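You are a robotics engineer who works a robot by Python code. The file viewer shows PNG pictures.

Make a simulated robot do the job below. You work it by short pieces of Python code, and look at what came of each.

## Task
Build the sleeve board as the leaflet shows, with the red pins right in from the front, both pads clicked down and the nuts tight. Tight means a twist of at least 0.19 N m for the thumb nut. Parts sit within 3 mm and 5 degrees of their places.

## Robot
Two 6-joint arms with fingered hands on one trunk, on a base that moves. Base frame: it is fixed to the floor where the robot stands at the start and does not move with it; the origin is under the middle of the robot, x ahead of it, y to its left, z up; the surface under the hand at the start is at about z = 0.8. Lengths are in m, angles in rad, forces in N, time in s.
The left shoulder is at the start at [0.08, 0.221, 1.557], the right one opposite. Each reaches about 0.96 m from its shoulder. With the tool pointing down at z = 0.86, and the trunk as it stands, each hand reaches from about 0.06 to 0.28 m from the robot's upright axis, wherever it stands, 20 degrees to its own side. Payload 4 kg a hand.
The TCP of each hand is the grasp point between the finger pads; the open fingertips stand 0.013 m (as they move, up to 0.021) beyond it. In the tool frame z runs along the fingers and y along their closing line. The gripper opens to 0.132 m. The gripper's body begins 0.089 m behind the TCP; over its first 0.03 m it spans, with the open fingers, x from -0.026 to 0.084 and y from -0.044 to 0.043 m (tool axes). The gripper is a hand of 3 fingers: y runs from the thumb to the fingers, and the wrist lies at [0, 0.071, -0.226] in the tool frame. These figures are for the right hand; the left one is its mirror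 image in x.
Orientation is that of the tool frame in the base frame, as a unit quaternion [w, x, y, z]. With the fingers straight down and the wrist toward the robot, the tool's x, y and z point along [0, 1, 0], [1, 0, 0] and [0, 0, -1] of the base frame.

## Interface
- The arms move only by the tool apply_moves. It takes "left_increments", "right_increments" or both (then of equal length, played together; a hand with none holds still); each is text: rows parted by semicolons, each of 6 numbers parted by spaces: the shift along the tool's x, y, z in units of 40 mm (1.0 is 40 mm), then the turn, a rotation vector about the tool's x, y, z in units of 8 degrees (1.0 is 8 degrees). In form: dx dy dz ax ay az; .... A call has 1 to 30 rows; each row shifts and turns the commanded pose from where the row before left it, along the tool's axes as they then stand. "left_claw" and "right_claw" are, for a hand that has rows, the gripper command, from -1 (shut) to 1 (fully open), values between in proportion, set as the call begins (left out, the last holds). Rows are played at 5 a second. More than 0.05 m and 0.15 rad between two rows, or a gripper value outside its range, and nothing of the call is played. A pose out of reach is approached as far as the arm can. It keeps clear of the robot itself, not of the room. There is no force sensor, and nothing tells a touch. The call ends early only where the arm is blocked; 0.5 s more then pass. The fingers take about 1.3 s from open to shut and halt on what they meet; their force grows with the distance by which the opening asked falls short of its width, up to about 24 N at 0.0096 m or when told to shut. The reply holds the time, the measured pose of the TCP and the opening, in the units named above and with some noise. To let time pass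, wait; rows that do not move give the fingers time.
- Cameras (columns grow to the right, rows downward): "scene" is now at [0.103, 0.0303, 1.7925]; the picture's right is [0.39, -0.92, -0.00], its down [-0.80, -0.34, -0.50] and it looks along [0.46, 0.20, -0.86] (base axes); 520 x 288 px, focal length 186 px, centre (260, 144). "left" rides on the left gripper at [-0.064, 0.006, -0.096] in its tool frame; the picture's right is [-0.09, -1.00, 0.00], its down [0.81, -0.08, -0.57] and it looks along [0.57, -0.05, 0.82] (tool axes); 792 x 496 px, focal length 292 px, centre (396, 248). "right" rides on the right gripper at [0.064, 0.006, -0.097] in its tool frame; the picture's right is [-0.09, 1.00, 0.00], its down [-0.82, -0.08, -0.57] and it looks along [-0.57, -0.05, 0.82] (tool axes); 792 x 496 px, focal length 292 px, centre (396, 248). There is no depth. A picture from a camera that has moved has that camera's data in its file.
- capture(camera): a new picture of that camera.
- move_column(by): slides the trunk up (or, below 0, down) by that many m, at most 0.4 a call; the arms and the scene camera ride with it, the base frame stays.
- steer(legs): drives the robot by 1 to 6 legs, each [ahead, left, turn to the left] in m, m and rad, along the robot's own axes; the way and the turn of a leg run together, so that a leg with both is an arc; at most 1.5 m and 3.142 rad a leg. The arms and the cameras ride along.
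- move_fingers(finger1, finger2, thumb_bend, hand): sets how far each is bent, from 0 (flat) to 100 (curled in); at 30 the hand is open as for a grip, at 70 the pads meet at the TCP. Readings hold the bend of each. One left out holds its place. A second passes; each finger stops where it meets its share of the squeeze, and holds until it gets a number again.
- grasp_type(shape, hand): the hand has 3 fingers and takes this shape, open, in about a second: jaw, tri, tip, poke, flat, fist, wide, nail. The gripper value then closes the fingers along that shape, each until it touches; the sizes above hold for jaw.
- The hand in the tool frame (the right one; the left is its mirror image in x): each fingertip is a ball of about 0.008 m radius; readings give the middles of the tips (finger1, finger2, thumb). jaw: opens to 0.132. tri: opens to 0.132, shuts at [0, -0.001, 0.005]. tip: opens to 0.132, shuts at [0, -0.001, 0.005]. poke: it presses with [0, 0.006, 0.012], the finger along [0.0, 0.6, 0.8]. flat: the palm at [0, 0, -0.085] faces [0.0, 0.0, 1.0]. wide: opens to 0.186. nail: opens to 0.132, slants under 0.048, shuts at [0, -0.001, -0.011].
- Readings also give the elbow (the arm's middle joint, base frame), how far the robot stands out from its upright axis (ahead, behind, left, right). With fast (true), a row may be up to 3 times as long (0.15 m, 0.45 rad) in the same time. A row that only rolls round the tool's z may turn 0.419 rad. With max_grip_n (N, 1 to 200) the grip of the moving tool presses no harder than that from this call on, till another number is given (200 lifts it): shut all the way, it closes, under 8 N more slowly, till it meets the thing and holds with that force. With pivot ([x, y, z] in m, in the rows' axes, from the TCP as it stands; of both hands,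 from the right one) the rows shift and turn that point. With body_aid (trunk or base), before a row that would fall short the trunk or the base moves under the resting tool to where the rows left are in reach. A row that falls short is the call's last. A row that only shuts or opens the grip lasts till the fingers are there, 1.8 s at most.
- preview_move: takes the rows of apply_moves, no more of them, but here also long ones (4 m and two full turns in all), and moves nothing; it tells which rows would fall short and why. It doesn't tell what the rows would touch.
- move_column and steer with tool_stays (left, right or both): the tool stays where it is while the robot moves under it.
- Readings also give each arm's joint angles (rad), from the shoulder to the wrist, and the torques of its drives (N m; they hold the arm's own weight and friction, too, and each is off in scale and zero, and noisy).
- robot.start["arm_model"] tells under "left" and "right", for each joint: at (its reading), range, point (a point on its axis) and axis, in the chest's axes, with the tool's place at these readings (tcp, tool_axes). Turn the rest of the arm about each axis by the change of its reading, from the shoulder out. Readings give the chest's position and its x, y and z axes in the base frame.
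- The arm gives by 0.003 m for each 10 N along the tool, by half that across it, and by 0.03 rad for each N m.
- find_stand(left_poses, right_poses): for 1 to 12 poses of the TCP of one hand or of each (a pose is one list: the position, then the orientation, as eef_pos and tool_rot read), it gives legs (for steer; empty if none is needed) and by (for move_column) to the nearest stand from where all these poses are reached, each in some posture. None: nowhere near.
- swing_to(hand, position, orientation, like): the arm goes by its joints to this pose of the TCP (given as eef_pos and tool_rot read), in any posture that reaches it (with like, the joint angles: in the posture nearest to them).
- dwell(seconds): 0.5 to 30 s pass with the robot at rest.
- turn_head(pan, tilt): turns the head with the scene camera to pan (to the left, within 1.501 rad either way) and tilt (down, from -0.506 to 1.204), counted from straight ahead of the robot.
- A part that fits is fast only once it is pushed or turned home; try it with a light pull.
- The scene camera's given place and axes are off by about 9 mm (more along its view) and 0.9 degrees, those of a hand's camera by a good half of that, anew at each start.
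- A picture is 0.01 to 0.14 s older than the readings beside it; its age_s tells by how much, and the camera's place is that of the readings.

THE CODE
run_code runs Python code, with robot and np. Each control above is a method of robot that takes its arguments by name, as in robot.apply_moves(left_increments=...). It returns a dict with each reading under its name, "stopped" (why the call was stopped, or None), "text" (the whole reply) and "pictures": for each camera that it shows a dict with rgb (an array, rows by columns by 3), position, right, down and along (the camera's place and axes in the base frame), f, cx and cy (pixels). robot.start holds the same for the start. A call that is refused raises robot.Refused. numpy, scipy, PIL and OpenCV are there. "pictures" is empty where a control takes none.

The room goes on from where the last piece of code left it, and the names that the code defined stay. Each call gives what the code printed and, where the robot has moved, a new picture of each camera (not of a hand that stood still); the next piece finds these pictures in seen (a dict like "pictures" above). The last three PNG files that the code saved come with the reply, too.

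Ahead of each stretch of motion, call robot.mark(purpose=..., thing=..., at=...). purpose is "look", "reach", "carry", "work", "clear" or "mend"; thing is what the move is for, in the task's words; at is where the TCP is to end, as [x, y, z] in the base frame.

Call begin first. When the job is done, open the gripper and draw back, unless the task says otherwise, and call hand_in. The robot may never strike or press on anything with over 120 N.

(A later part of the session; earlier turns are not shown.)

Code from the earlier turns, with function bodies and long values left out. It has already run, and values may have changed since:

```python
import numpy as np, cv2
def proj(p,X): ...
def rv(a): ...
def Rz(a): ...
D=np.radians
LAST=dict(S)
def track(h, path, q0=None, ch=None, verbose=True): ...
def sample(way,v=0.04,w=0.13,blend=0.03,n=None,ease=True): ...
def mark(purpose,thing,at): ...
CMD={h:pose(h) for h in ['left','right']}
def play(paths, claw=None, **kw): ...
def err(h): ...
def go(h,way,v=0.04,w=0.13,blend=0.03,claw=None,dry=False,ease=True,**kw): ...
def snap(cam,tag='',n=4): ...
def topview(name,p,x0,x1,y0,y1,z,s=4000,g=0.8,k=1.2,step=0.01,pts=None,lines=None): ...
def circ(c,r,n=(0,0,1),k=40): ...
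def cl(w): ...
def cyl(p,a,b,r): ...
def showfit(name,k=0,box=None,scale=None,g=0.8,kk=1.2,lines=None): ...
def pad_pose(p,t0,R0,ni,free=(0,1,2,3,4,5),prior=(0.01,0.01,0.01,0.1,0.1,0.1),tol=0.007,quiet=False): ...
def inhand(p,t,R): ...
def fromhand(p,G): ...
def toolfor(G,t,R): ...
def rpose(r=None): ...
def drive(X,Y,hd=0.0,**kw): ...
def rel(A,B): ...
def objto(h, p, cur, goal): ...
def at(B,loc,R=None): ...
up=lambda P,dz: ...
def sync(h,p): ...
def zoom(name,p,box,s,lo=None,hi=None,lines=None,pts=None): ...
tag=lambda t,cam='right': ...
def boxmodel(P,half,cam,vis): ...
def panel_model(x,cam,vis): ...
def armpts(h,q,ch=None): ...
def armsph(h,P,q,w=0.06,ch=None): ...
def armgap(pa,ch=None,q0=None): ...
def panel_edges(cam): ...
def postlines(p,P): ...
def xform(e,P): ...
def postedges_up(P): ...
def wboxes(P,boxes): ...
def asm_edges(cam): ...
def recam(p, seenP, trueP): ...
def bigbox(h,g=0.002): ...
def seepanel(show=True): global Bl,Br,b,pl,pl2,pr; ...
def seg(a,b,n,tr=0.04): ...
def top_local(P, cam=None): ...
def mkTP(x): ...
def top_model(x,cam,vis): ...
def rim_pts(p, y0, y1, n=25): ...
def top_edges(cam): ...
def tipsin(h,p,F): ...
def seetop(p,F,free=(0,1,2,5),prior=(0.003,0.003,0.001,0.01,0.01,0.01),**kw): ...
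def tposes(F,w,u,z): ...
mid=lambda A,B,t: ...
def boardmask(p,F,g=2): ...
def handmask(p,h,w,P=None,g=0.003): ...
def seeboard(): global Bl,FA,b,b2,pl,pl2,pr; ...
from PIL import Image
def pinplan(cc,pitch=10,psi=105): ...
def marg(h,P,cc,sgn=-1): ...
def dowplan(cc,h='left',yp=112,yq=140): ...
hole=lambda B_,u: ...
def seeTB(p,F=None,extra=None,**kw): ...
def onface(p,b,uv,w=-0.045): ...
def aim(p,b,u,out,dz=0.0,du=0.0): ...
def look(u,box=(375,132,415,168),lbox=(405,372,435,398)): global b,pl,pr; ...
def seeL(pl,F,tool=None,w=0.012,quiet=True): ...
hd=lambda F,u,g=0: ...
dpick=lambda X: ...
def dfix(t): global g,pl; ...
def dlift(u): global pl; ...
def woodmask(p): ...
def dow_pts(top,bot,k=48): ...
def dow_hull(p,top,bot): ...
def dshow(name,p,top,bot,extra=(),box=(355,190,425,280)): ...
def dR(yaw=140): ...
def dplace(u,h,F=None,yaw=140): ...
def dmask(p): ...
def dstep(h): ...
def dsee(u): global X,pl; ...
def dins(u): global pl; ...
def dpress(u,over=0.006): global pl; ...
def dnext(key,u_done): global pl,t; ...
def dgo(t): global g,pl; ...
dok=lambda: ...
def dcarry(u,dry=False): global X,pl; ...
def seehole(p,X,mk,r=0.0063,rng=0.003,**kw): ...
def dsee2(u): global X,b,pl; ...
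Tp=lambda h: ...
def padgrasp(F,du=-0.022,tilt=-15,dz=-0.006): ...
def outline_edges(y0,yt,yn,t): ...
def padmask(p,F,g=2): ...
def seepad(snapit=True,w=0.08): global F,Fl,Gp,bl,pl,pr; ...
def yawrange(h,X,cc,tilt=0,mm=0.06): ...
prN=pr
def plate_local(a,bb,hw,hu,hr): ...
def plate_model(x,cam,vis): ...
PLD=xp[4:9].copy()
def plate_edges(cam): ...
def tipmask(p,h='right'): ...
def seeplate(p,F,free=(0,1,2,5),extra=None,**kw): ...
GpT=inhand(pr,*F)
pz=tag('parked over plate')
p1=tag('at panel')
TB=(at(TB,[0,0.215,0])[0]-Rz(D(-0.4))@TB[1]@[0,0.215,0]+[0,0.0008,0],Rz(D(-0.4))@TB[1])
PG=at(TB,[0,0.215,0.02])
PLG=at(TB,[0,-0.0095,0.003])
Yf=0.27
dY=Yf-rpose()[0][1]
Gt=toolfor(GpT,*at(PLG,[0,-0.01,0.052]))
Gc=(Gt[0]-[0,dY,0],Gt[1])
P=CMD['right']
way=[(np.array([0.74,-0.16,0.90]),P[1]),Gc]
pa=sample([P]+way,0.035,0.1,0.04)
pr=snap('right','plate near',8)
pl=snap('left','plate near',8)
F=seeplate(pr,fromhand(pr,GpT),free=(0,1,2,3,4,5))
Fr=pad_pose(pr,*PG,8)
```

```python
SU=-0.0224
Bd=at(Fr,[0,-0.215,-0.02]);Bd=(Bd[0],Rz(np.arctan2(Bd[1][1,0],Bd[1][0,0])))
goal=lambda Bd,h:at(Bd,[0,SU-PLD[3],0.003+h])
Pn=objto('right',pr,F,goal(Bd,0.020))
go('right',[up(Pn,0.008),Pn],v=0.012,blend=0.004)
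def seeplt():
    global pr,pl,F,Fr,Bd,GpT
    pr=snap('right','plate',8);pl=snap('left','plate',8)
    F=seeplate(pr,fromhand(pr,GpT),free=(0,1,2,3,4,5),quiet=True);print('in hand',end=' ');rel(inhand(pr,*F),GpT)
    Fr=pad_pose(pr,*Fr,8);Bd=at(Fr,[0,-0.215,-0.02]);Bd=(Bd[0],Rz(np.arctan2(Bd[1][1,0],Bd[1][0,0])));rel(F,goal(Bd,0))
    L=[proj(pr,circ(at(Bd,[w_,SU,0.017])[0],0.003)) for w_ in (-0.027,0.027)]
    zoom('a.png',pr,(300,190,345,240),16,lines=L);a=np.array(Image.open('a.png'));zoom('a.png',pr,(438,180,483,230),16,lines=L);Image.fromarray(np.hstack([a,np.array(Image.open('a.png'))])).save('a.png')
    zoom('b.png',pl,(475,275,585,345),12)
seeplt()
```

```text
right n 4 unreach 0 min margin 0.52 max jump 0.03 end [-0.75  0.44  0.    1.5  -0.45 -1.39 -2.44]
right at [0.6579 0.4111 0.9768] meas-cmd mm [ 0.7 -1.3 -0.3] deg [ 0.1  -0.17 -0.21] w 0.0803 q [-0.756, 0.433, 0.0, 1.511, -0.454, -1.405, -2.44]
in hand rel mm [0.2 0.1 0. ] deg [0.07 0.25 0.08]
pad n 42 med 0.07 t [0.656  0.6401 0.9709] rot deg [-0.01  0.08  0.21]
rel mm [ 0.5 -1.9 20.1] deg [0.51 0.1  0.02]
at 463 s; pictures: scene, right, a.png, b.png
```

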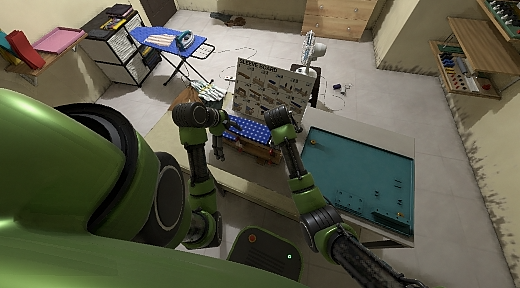

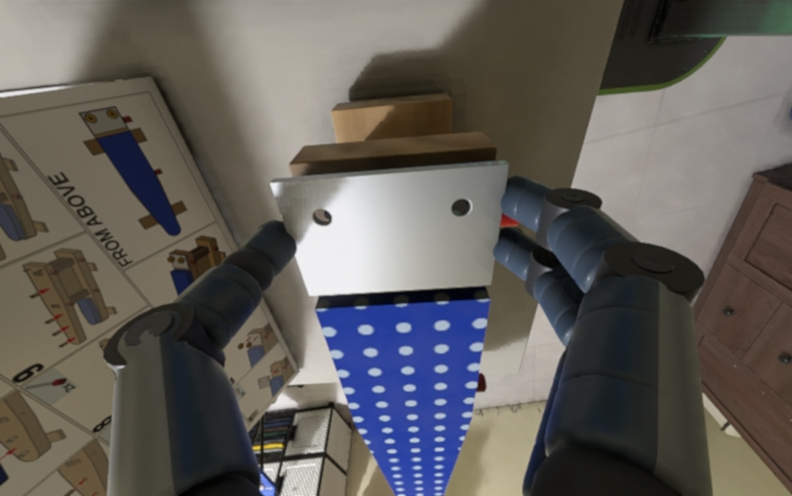

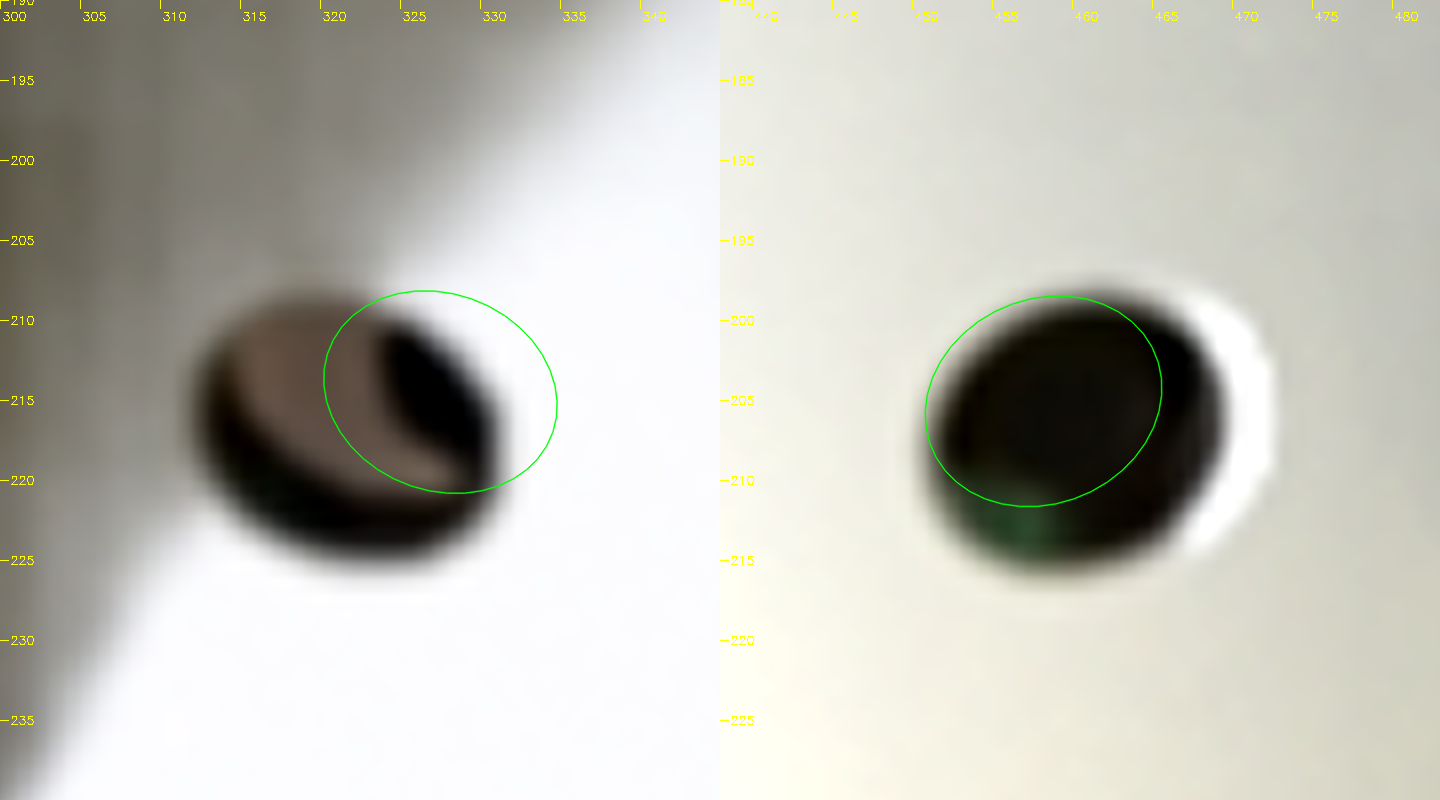

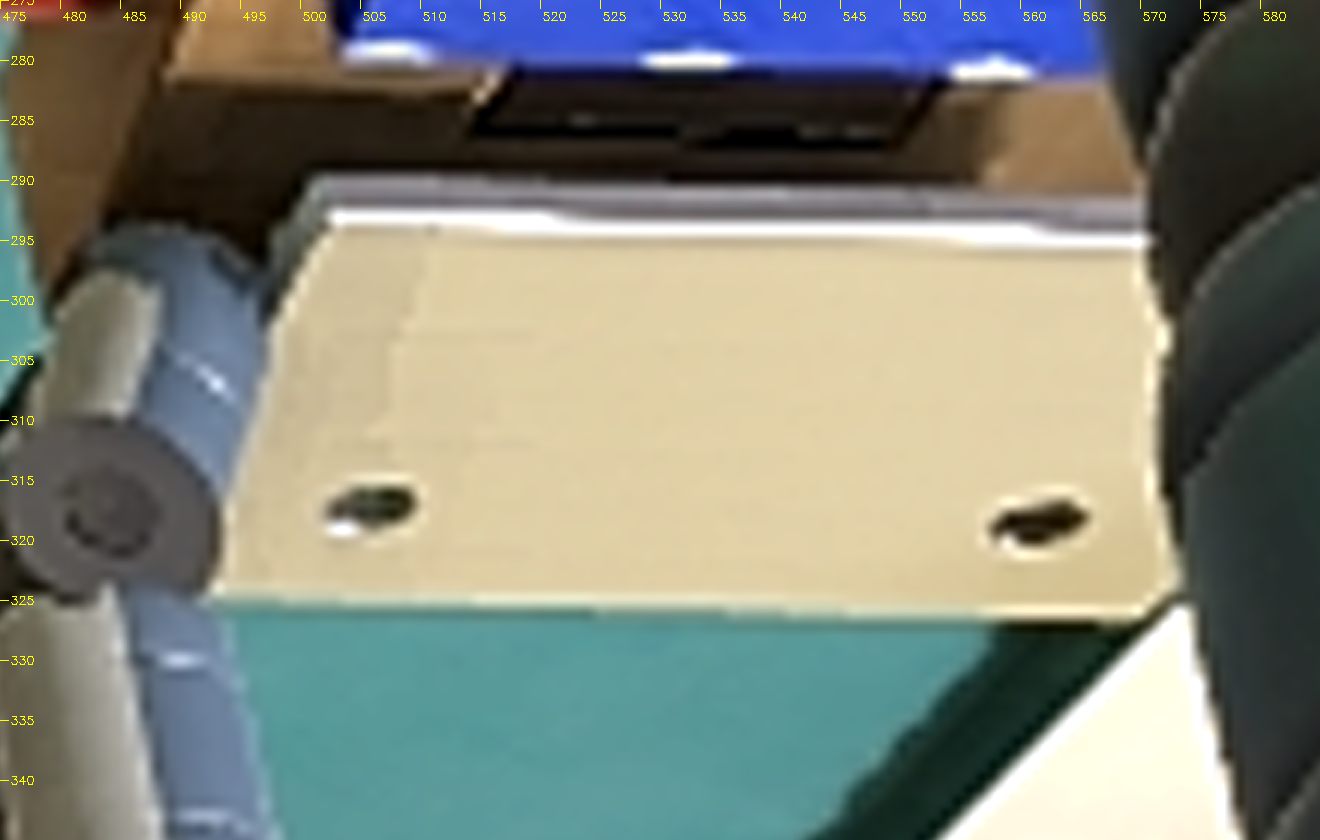

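```python
E=[[-0.045,-0.04,0],[0.045,-0.04,0],[0.045,-0.04,-0.025],[-0.045,-0.04,-0.025],[-0.045,-0.04,0]]
L=[proj(pr,Bd[0]+np.array(E)@Bd[1].T),proj(pr,Bd[0]+np.array([[0.045,-0.04,0],[0.045,0,0]])@Bd[1].T),proj(pr,Bd[0]+np.array([[-0.045,-0.04,0],[-0.045,0,0]])@Bd[1].T)]
zoom('a.png',pr,(280,135,340,190),12,lo=0,hi=200,lines=L);a=np.array(Image.open('a.png'));zoom('a.png',pr,(455,120,515,175),12,lo=0,hi=200,lines=L);Image.fromarray(np.hstack([a,np.array(Image.open('a.png'))])).save('a.png')
pn=tag('plate near','left');Fl=pad_pose(pn,*Fr,8);Bl_=at(Fl,[0,-0.215,-0.02])
zoom('b.png',pn,(475,275,585,320),13,lines=sum([cyl(pn,at(Bl_,[w_,SU,0])[0],at(Bl_,[w_,SU,0.017])[0],0.003) for w_ in (-0.027,0.027)],[])+[proj(pn,Bl_[0]+np.array([[-0.045,0,0],[-0.045,-0.04,0],[0.045,-0.04,0],[0.045,0,0]])@Bl_[1].T)])
```

```text
pad n 28 med 0.18 t [0.6562 0.6405 0.9707] rot deg [0.01 0.08 0.2 ]
at 463 s; pictures: a.png, b.png
```

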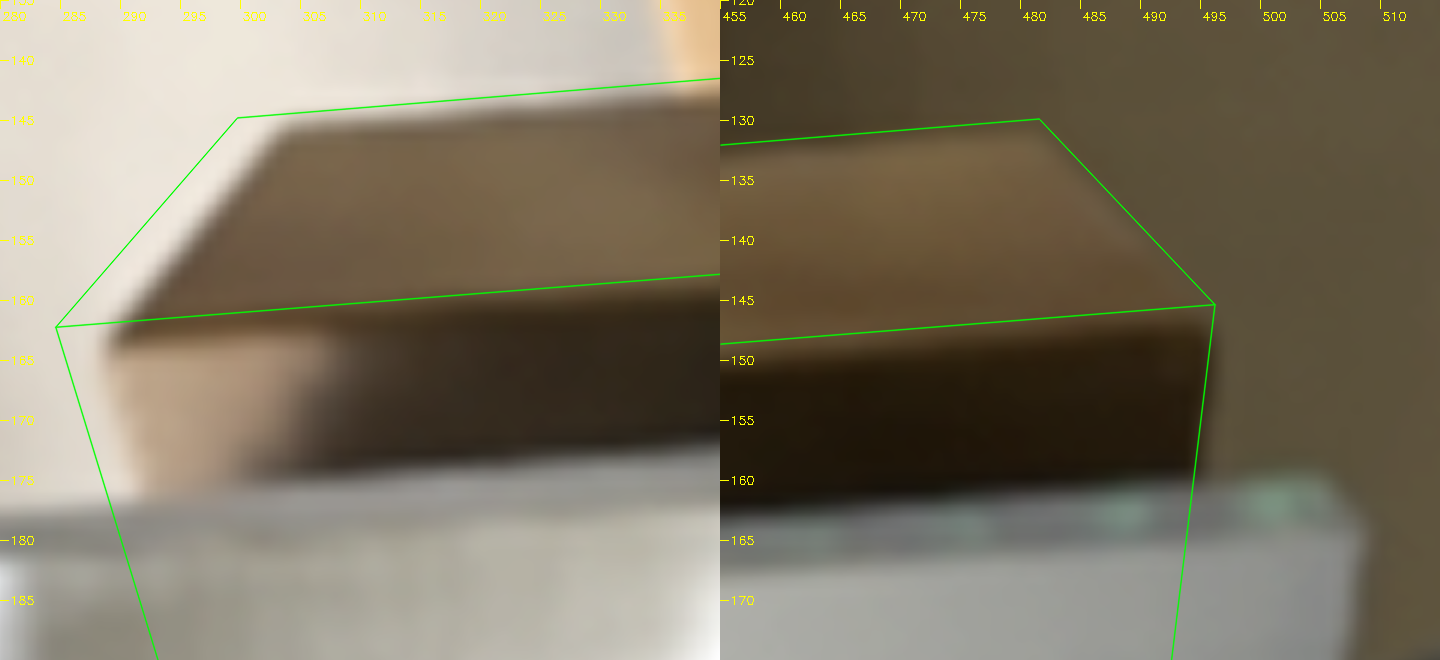

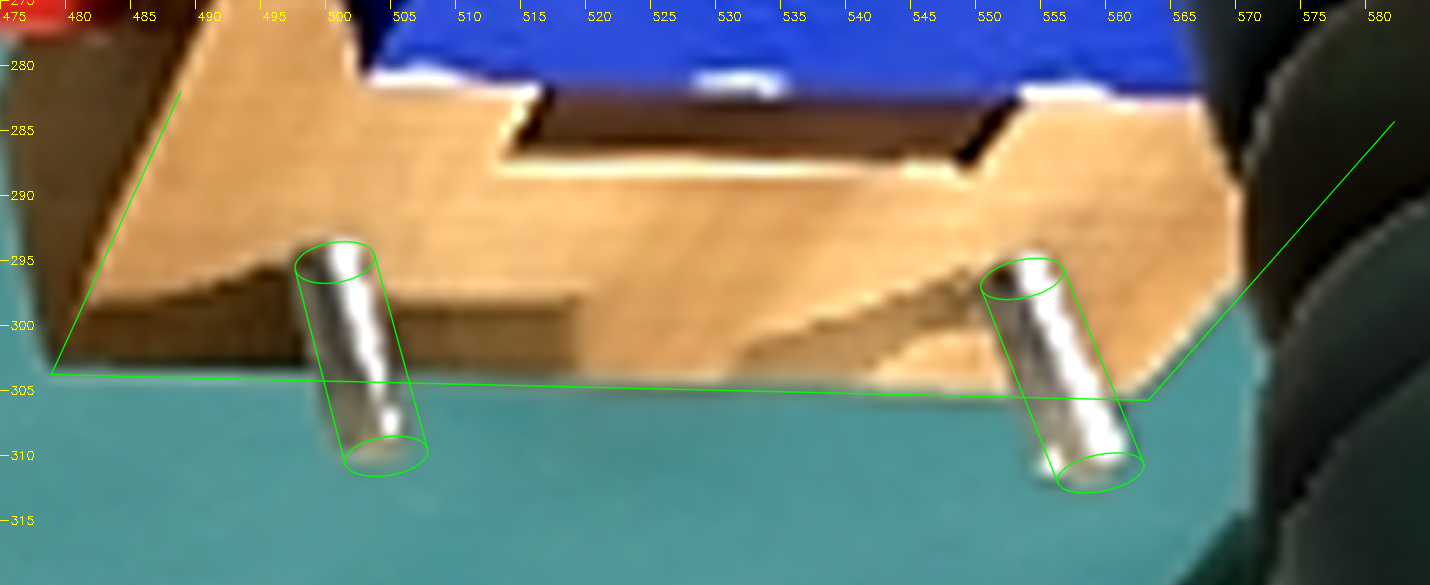

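```python
P=CMD['right'];d_=Bd[1]@np.array([-0.0013,0.0017,0]);Rn=rv(Bd[1]@np.radians([-0.3,0,0]))@P[1]
play({'right':[(P[0]+d_+[0,0,-0.001],Rn),(P[0]+d_+[0,0,-0.003],Rn)]});err('right');print(LAST['right_joint torques'])
seeplt()
```

```text
right at [0.6567 0.4124 0.9736] meas-cmd mm [ 0.8 -1.7 -0.5] deg [-0.17 -0.17  0.11] w 0.0803 q [-0.763, 0.435, 0.0, 1.499, -0.464, -1.4, -2.433]
[1.59, 24.14, 0.09, 10.48, -0.72, 0.66, 0.27]
in hand rel mm [-0.  -1.5  1. ] deg [1.62 0.96 0.61]
pad n 39 med 0.06 t [0.6555 0.6398 0.9703] rot deg [-0.1   0.01  0.36]
rel mm [-0.8 -2.  18.2] deg [1.53 0.62 0.57]
at 464 s; pictures: scene, right, a.png, b.png
```

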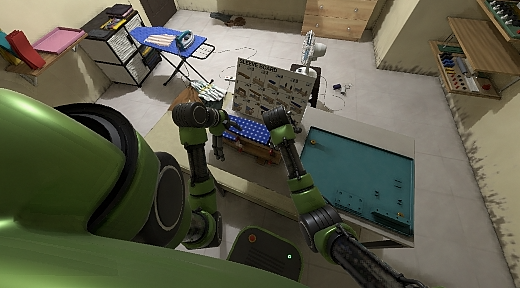

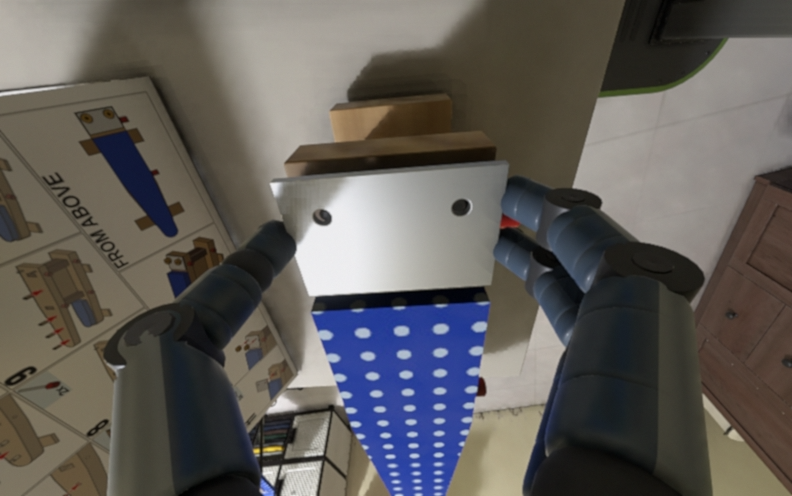

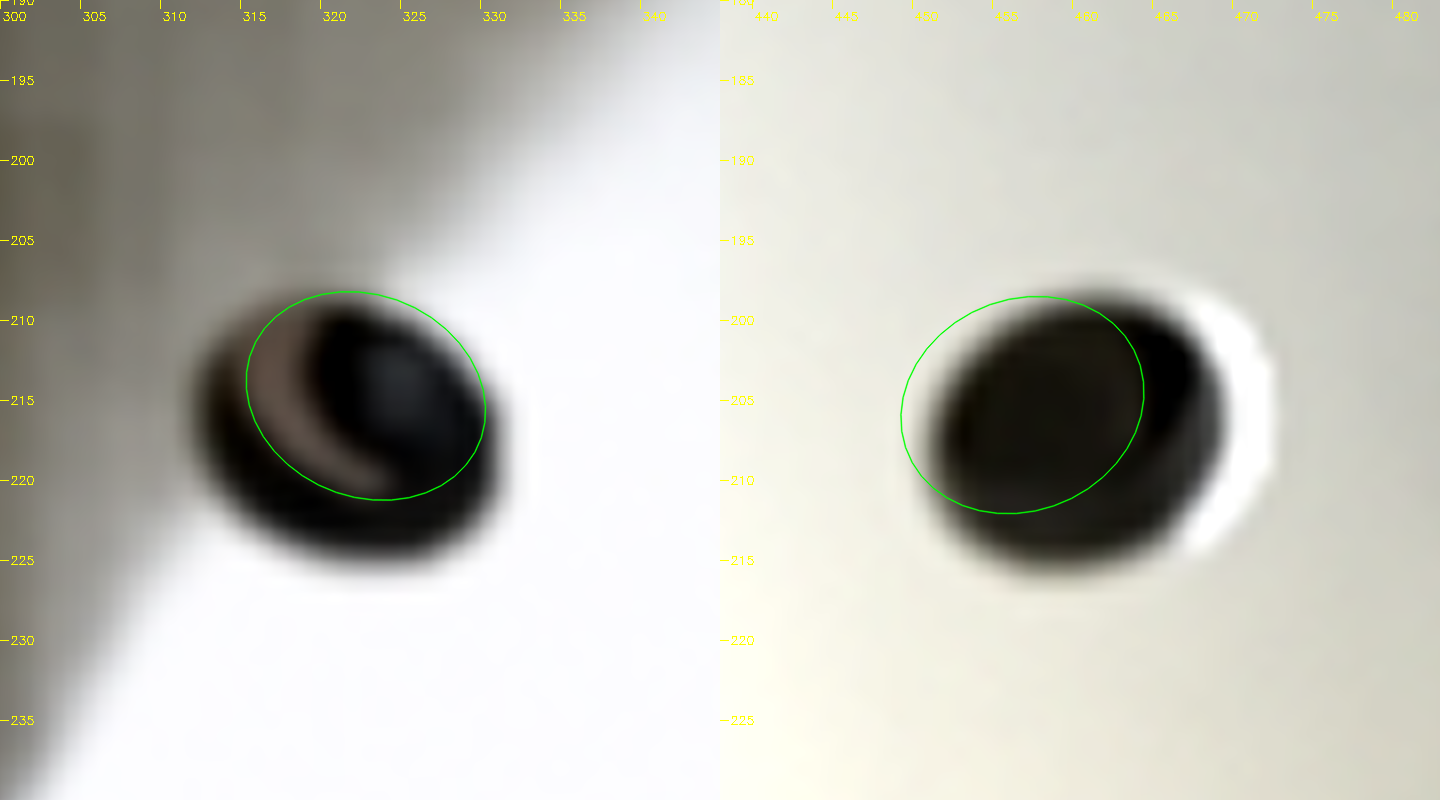

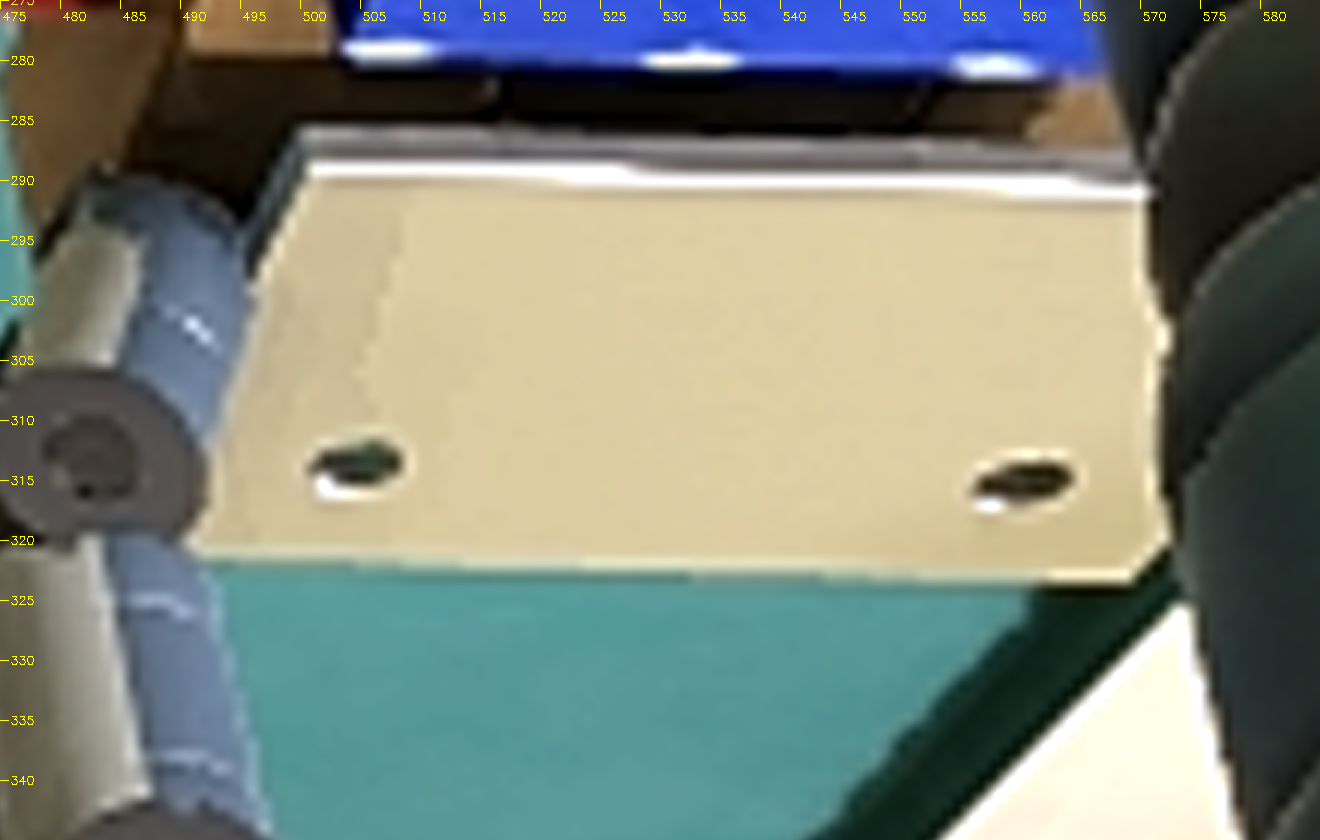

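```python
P=CMD['right'];d_=Bd[1]@np.array([-0.0002,0.0006,0]);Rn=Rz(D(-0.3))@P[1]
play({'right':[(P[0]+d_+[0,0,z],Rn) for z in (-0.0003,-0.002,-0.004,-0.006)]});err('right');print(LAST['right_joint torques'])
seeplt()
```

```text
right at [0.6558 0.4133 0.9677] meas-cmd mm [ 0.  -1.4 -0.4] deg [-0.17 -0.17  0.25] w 0.08 q [-0.763, 0.431, 0.0, 1.485, -0.466, -1.386, -2.424]
[2.35, 22.45, 0.02, 10.67, -0.89, 0.5, 0.18]
in hand rel mm [0.2 0.7 0.4] deg [-5.62  1.    0.05]
pad n 36 med 0.07 t [0.6548 0.6397 0.9708] rot deg [-0.04  0.06  0.36]
rel mm [-0.8  1.3 11.4] deg [-5.72  0.74 -0.05]
at 466 s; pictures: scene, right, a.png, b.png
```

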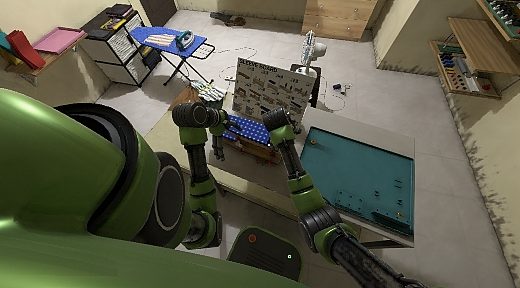

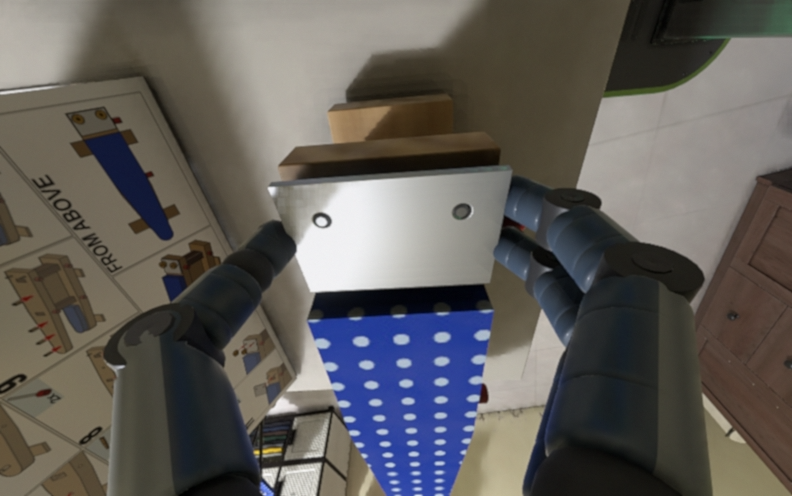

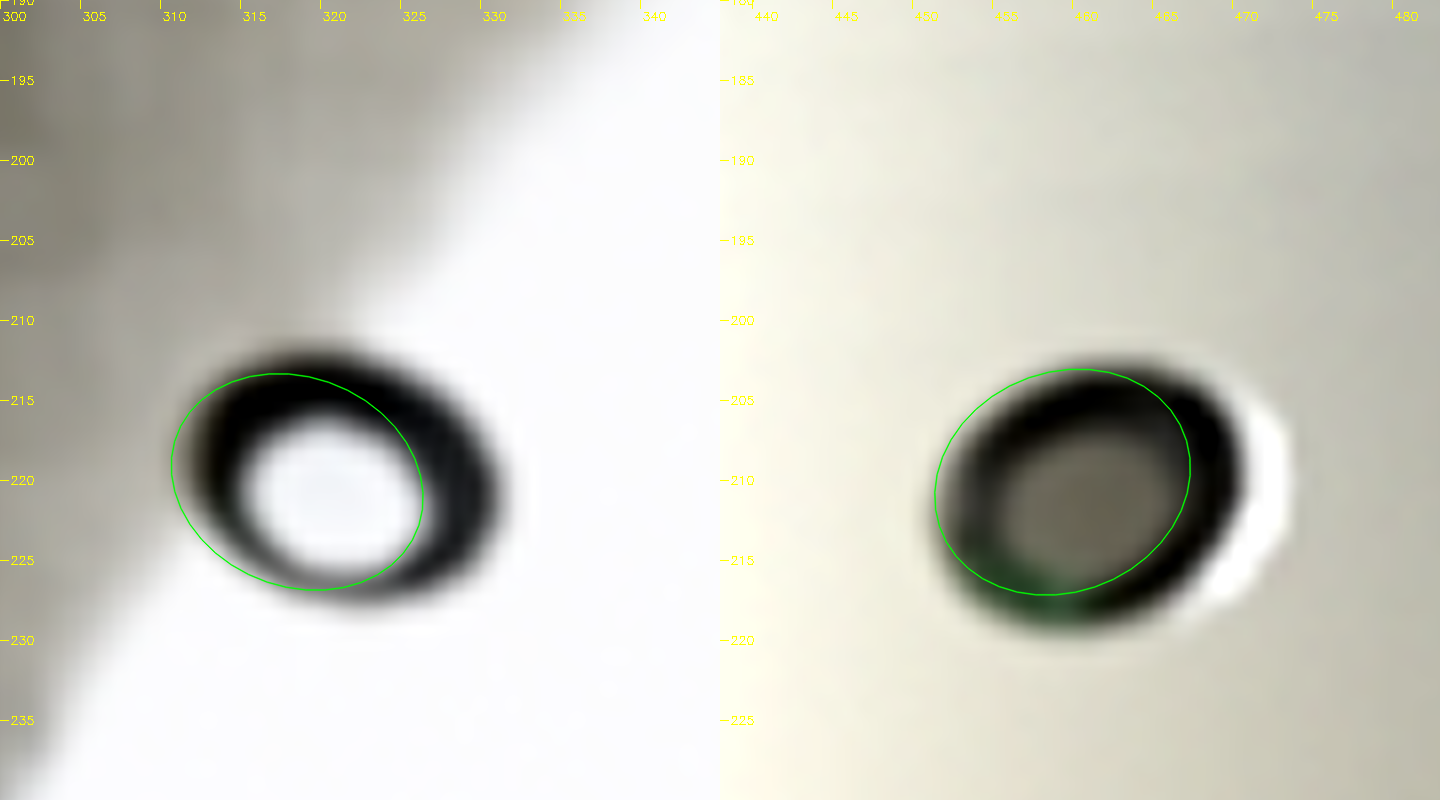

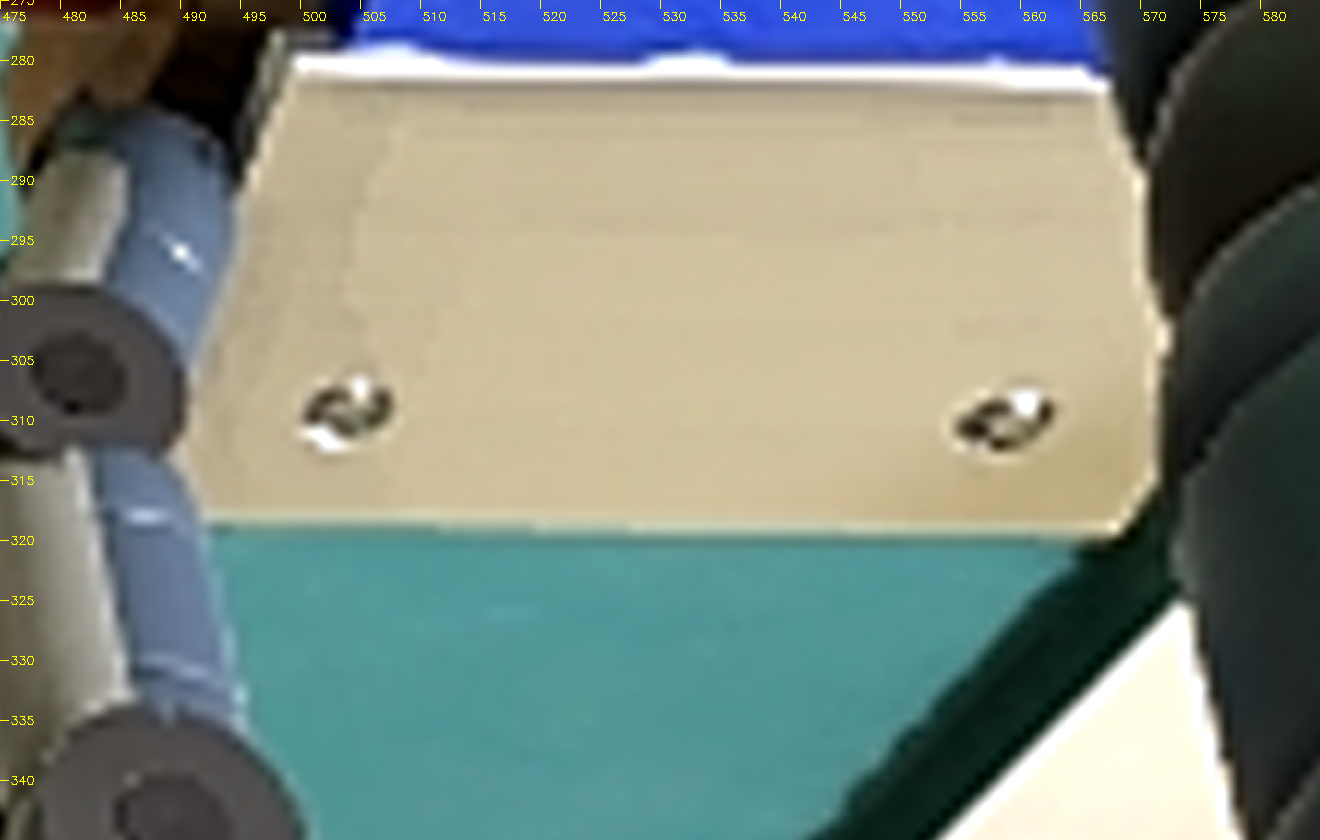

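```python
F=seeplate(pr,F,free=(0,1,2,3,4,5));showfit('c.png',g=0.8);GpT=inhand(pr,*F);print(tipsin('right',pr,F));rel(F,goal(Bd,0))
hc=at(F,[0,PLD[3],-0.0015])[0];P=CMD['right'];off=pr['tool'][0]-P[0]
def rotabout(P,c,Rr,dz=0,off=0): return (c+Rr@(P[0]+off-c)-off+[0,0,dz],Rr@P[1])
pa=[rotabout(P,hc,rv(Bd[1][:,0]*D(5.0*s)),dz,off) for s,dz in ((0.4,0),(0.8,-0.001),(1,-0.0025),(1,-0.0045))]
play({'right':pa});err('right');print(LAST['right_joint torques'])
seeplt();print(tipsin('right',pr,Bd))
```

```text
fit d mm [ 0. -0.  0.] deg [-0.    0.01  0.  ] n 118 inl 97 med 0.1 sd [0.13 0.18 0.29 4.66 5.71 3.54]
[[-48.6 -15.6  -4.6]
 [-48.1   7.8  -2. ]
 [ 49.9  -3.   -0.9]]
rel mm [-0.8  1.3 11.4] deg [-5.72  0.75 -0.05]
right at [0.6556 0.4118 0.9637] meas-cmd mm [-0.1 -2.6 -0.7] deg [-0.01 -0.15  0.01] w 0.08 q [-0.735, 0.391, 0.0, 1.536, -0.4, -1.34, -2.405]
[2.6, 22.48, -0.17, 10.43, -0.75, 0.62, 0.27]
in hand rel mm [-0.1 -0.1  0.1] deg [-0.62 -0.12 -0.11]
pad n 37 med 0.07 t [0.6551 0.6387 0.9703] rot deg [-0.03  0.04  0.32]
rel mm [-1.1  1.1  8.3] deg [-1.19  0.7  -0.3 ]
[[-49.7 -24.    7.4]
 [-49.1  -0.6   9.8]
 [ 48.9 -11.7   9.6]]
at 467 s; pictures: scene, right, c.png, a.png, b.png
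```

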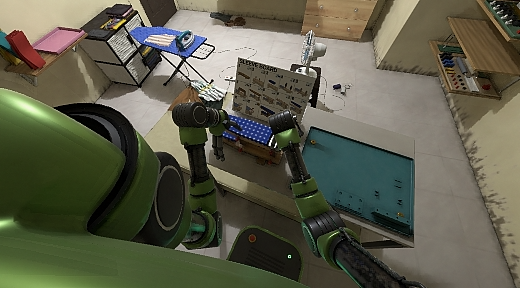

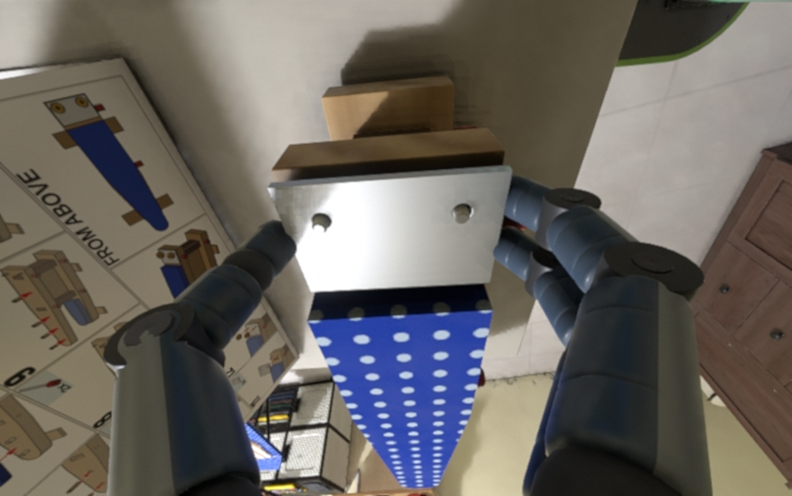

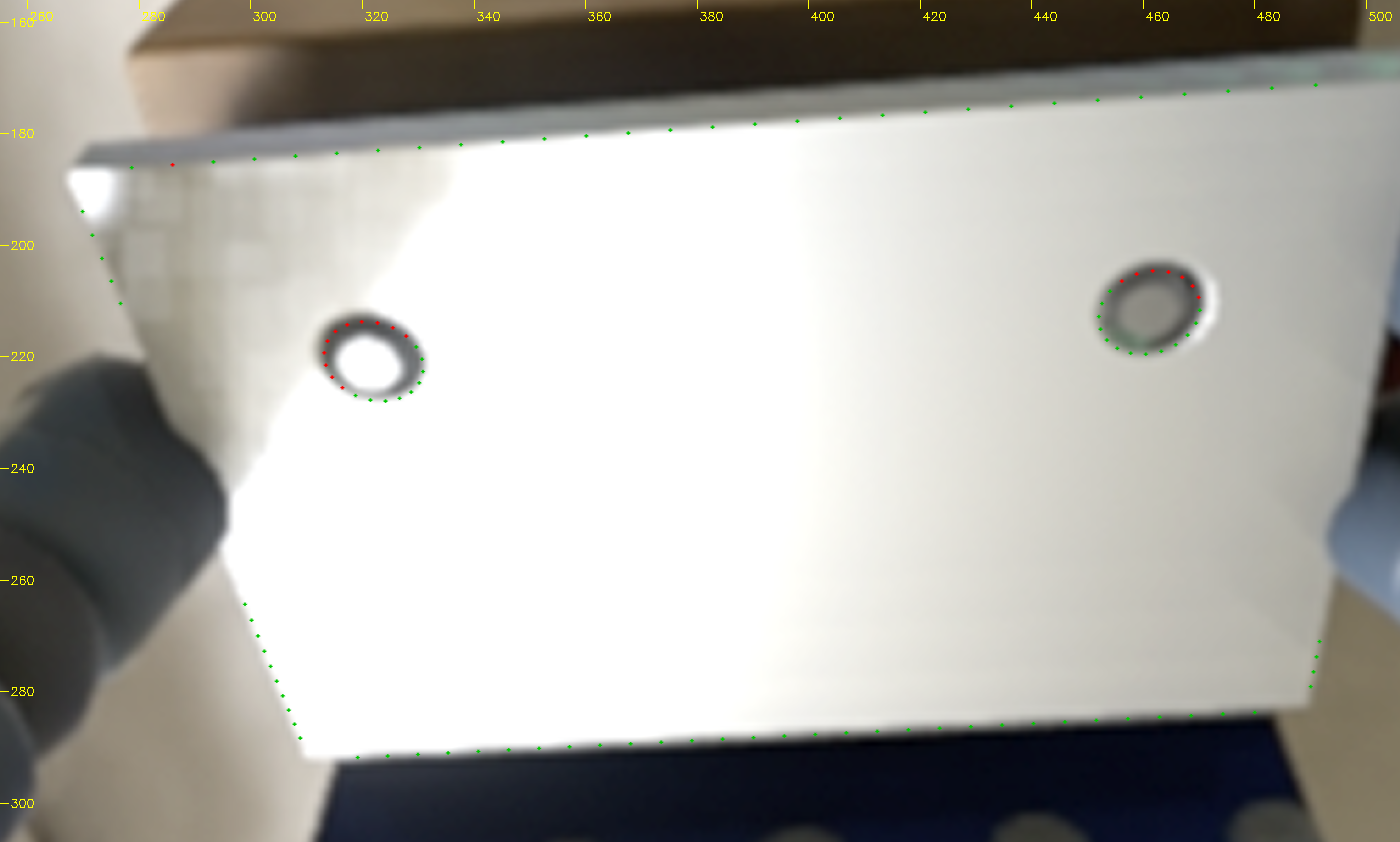

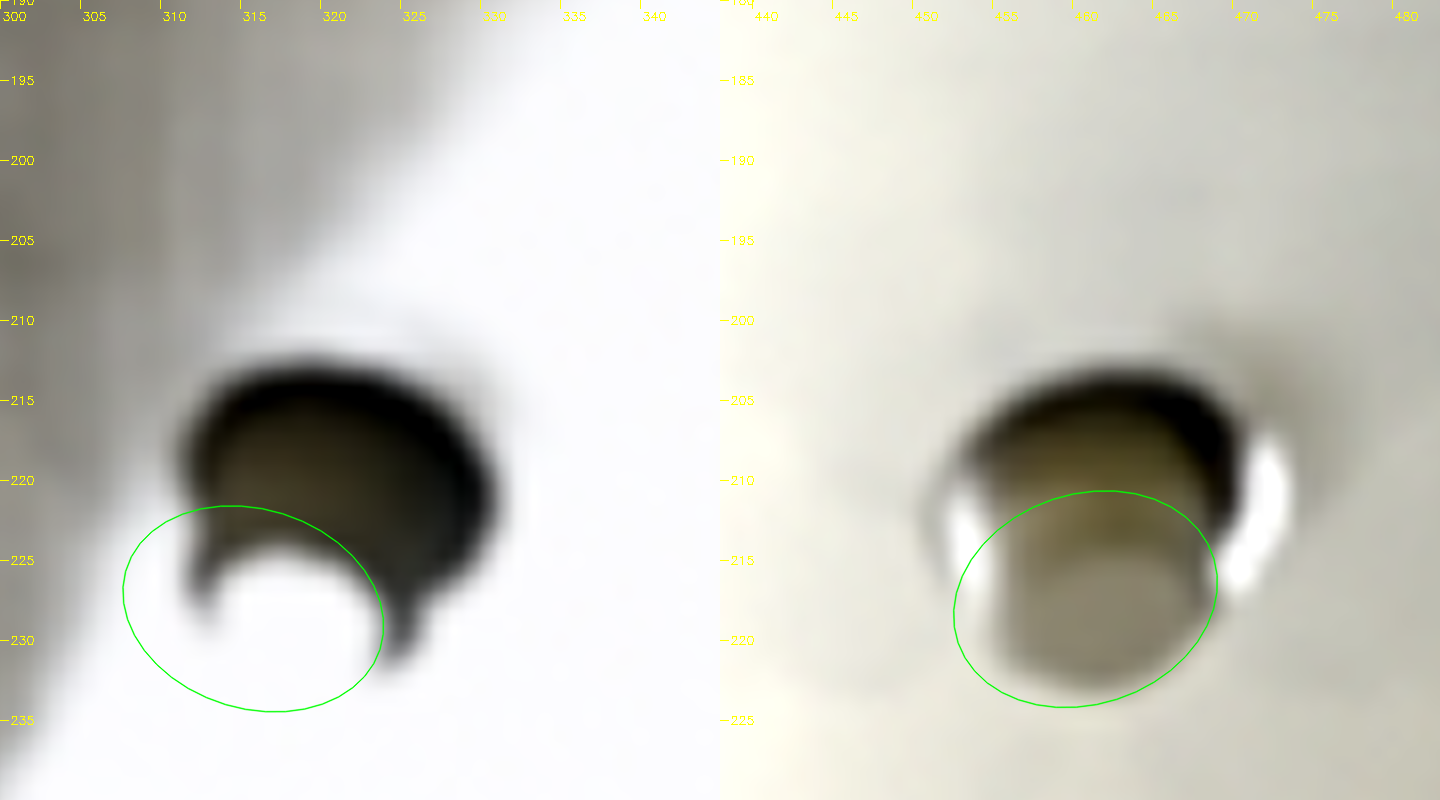

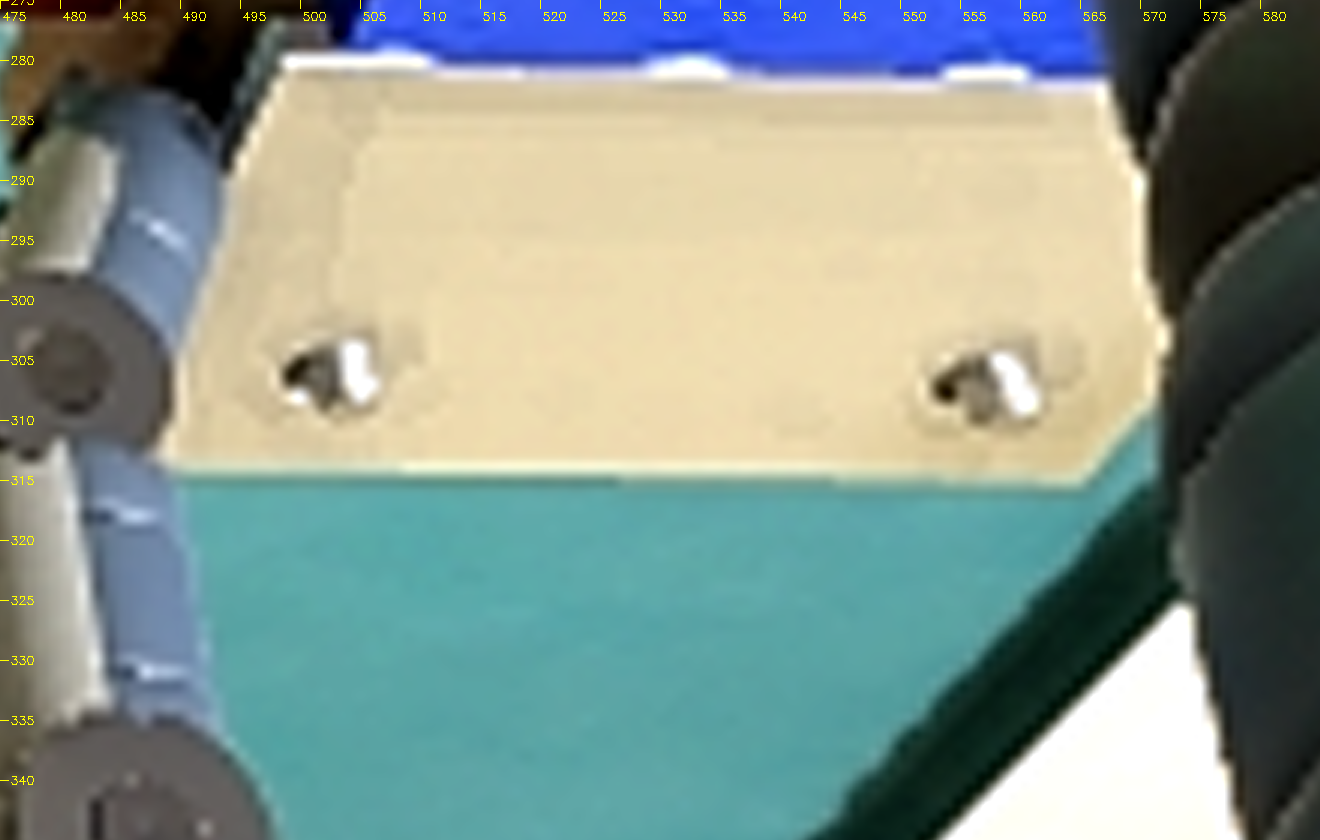

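```python
P=CMD['right'];mark('clear','metal plate',P[0]+[0,0,0.03])
play({'right':[P,P,P,up(P,0.002),up(P,0.008),up(P,0.016),up(P,0.024)]},{'right':cl(0.097)});err('right')
pr=snap('right','plate released',8);pl=snap('left','plate released',8)
Fr=pad_pose(pr,*Fr,8);Bd=at(Fr,[-0.0007,-0.215,-0.02]);Bd=(Bd[0],Rz(np.arctan2(Bd[1][1,0],Bd[1][0,0])))
F=seeplate(pr,goal(Bd,0),free=(0,1,2,3,4,5));rel(F,goal(Bd,0));showfit('a.png',g=0.8)
zoom('b.png',pl,(470,265,585,325),12)
```

```text
right at [0.656  0.4118 0.9893] meas-cmd mm [ 0.2 -2.6  0.9] deg [ 0.15 -0.17  0.  ] w 0.0959 q [-0.733, 0.407, 0.0, 1.585, -0.394, -1.4, -2.431]
pad n 43 med 0.06 t [0.6552 0.6397 0.9712] rot deg [-0.01 -0.09  0.4 ]
fit d mm [ 0.02  0.98 -0.22] deg [0.19 0.04 0.24] n 158 inl 132 med 0.12 sd [0.12 0.14 0.22 5.13 7.96 3.77]
rel mm [ 0.   1.  -0.2] deg [0.19 0.03 0.24]
at 470 s; pictures: scene, right, a.png, b.png
```

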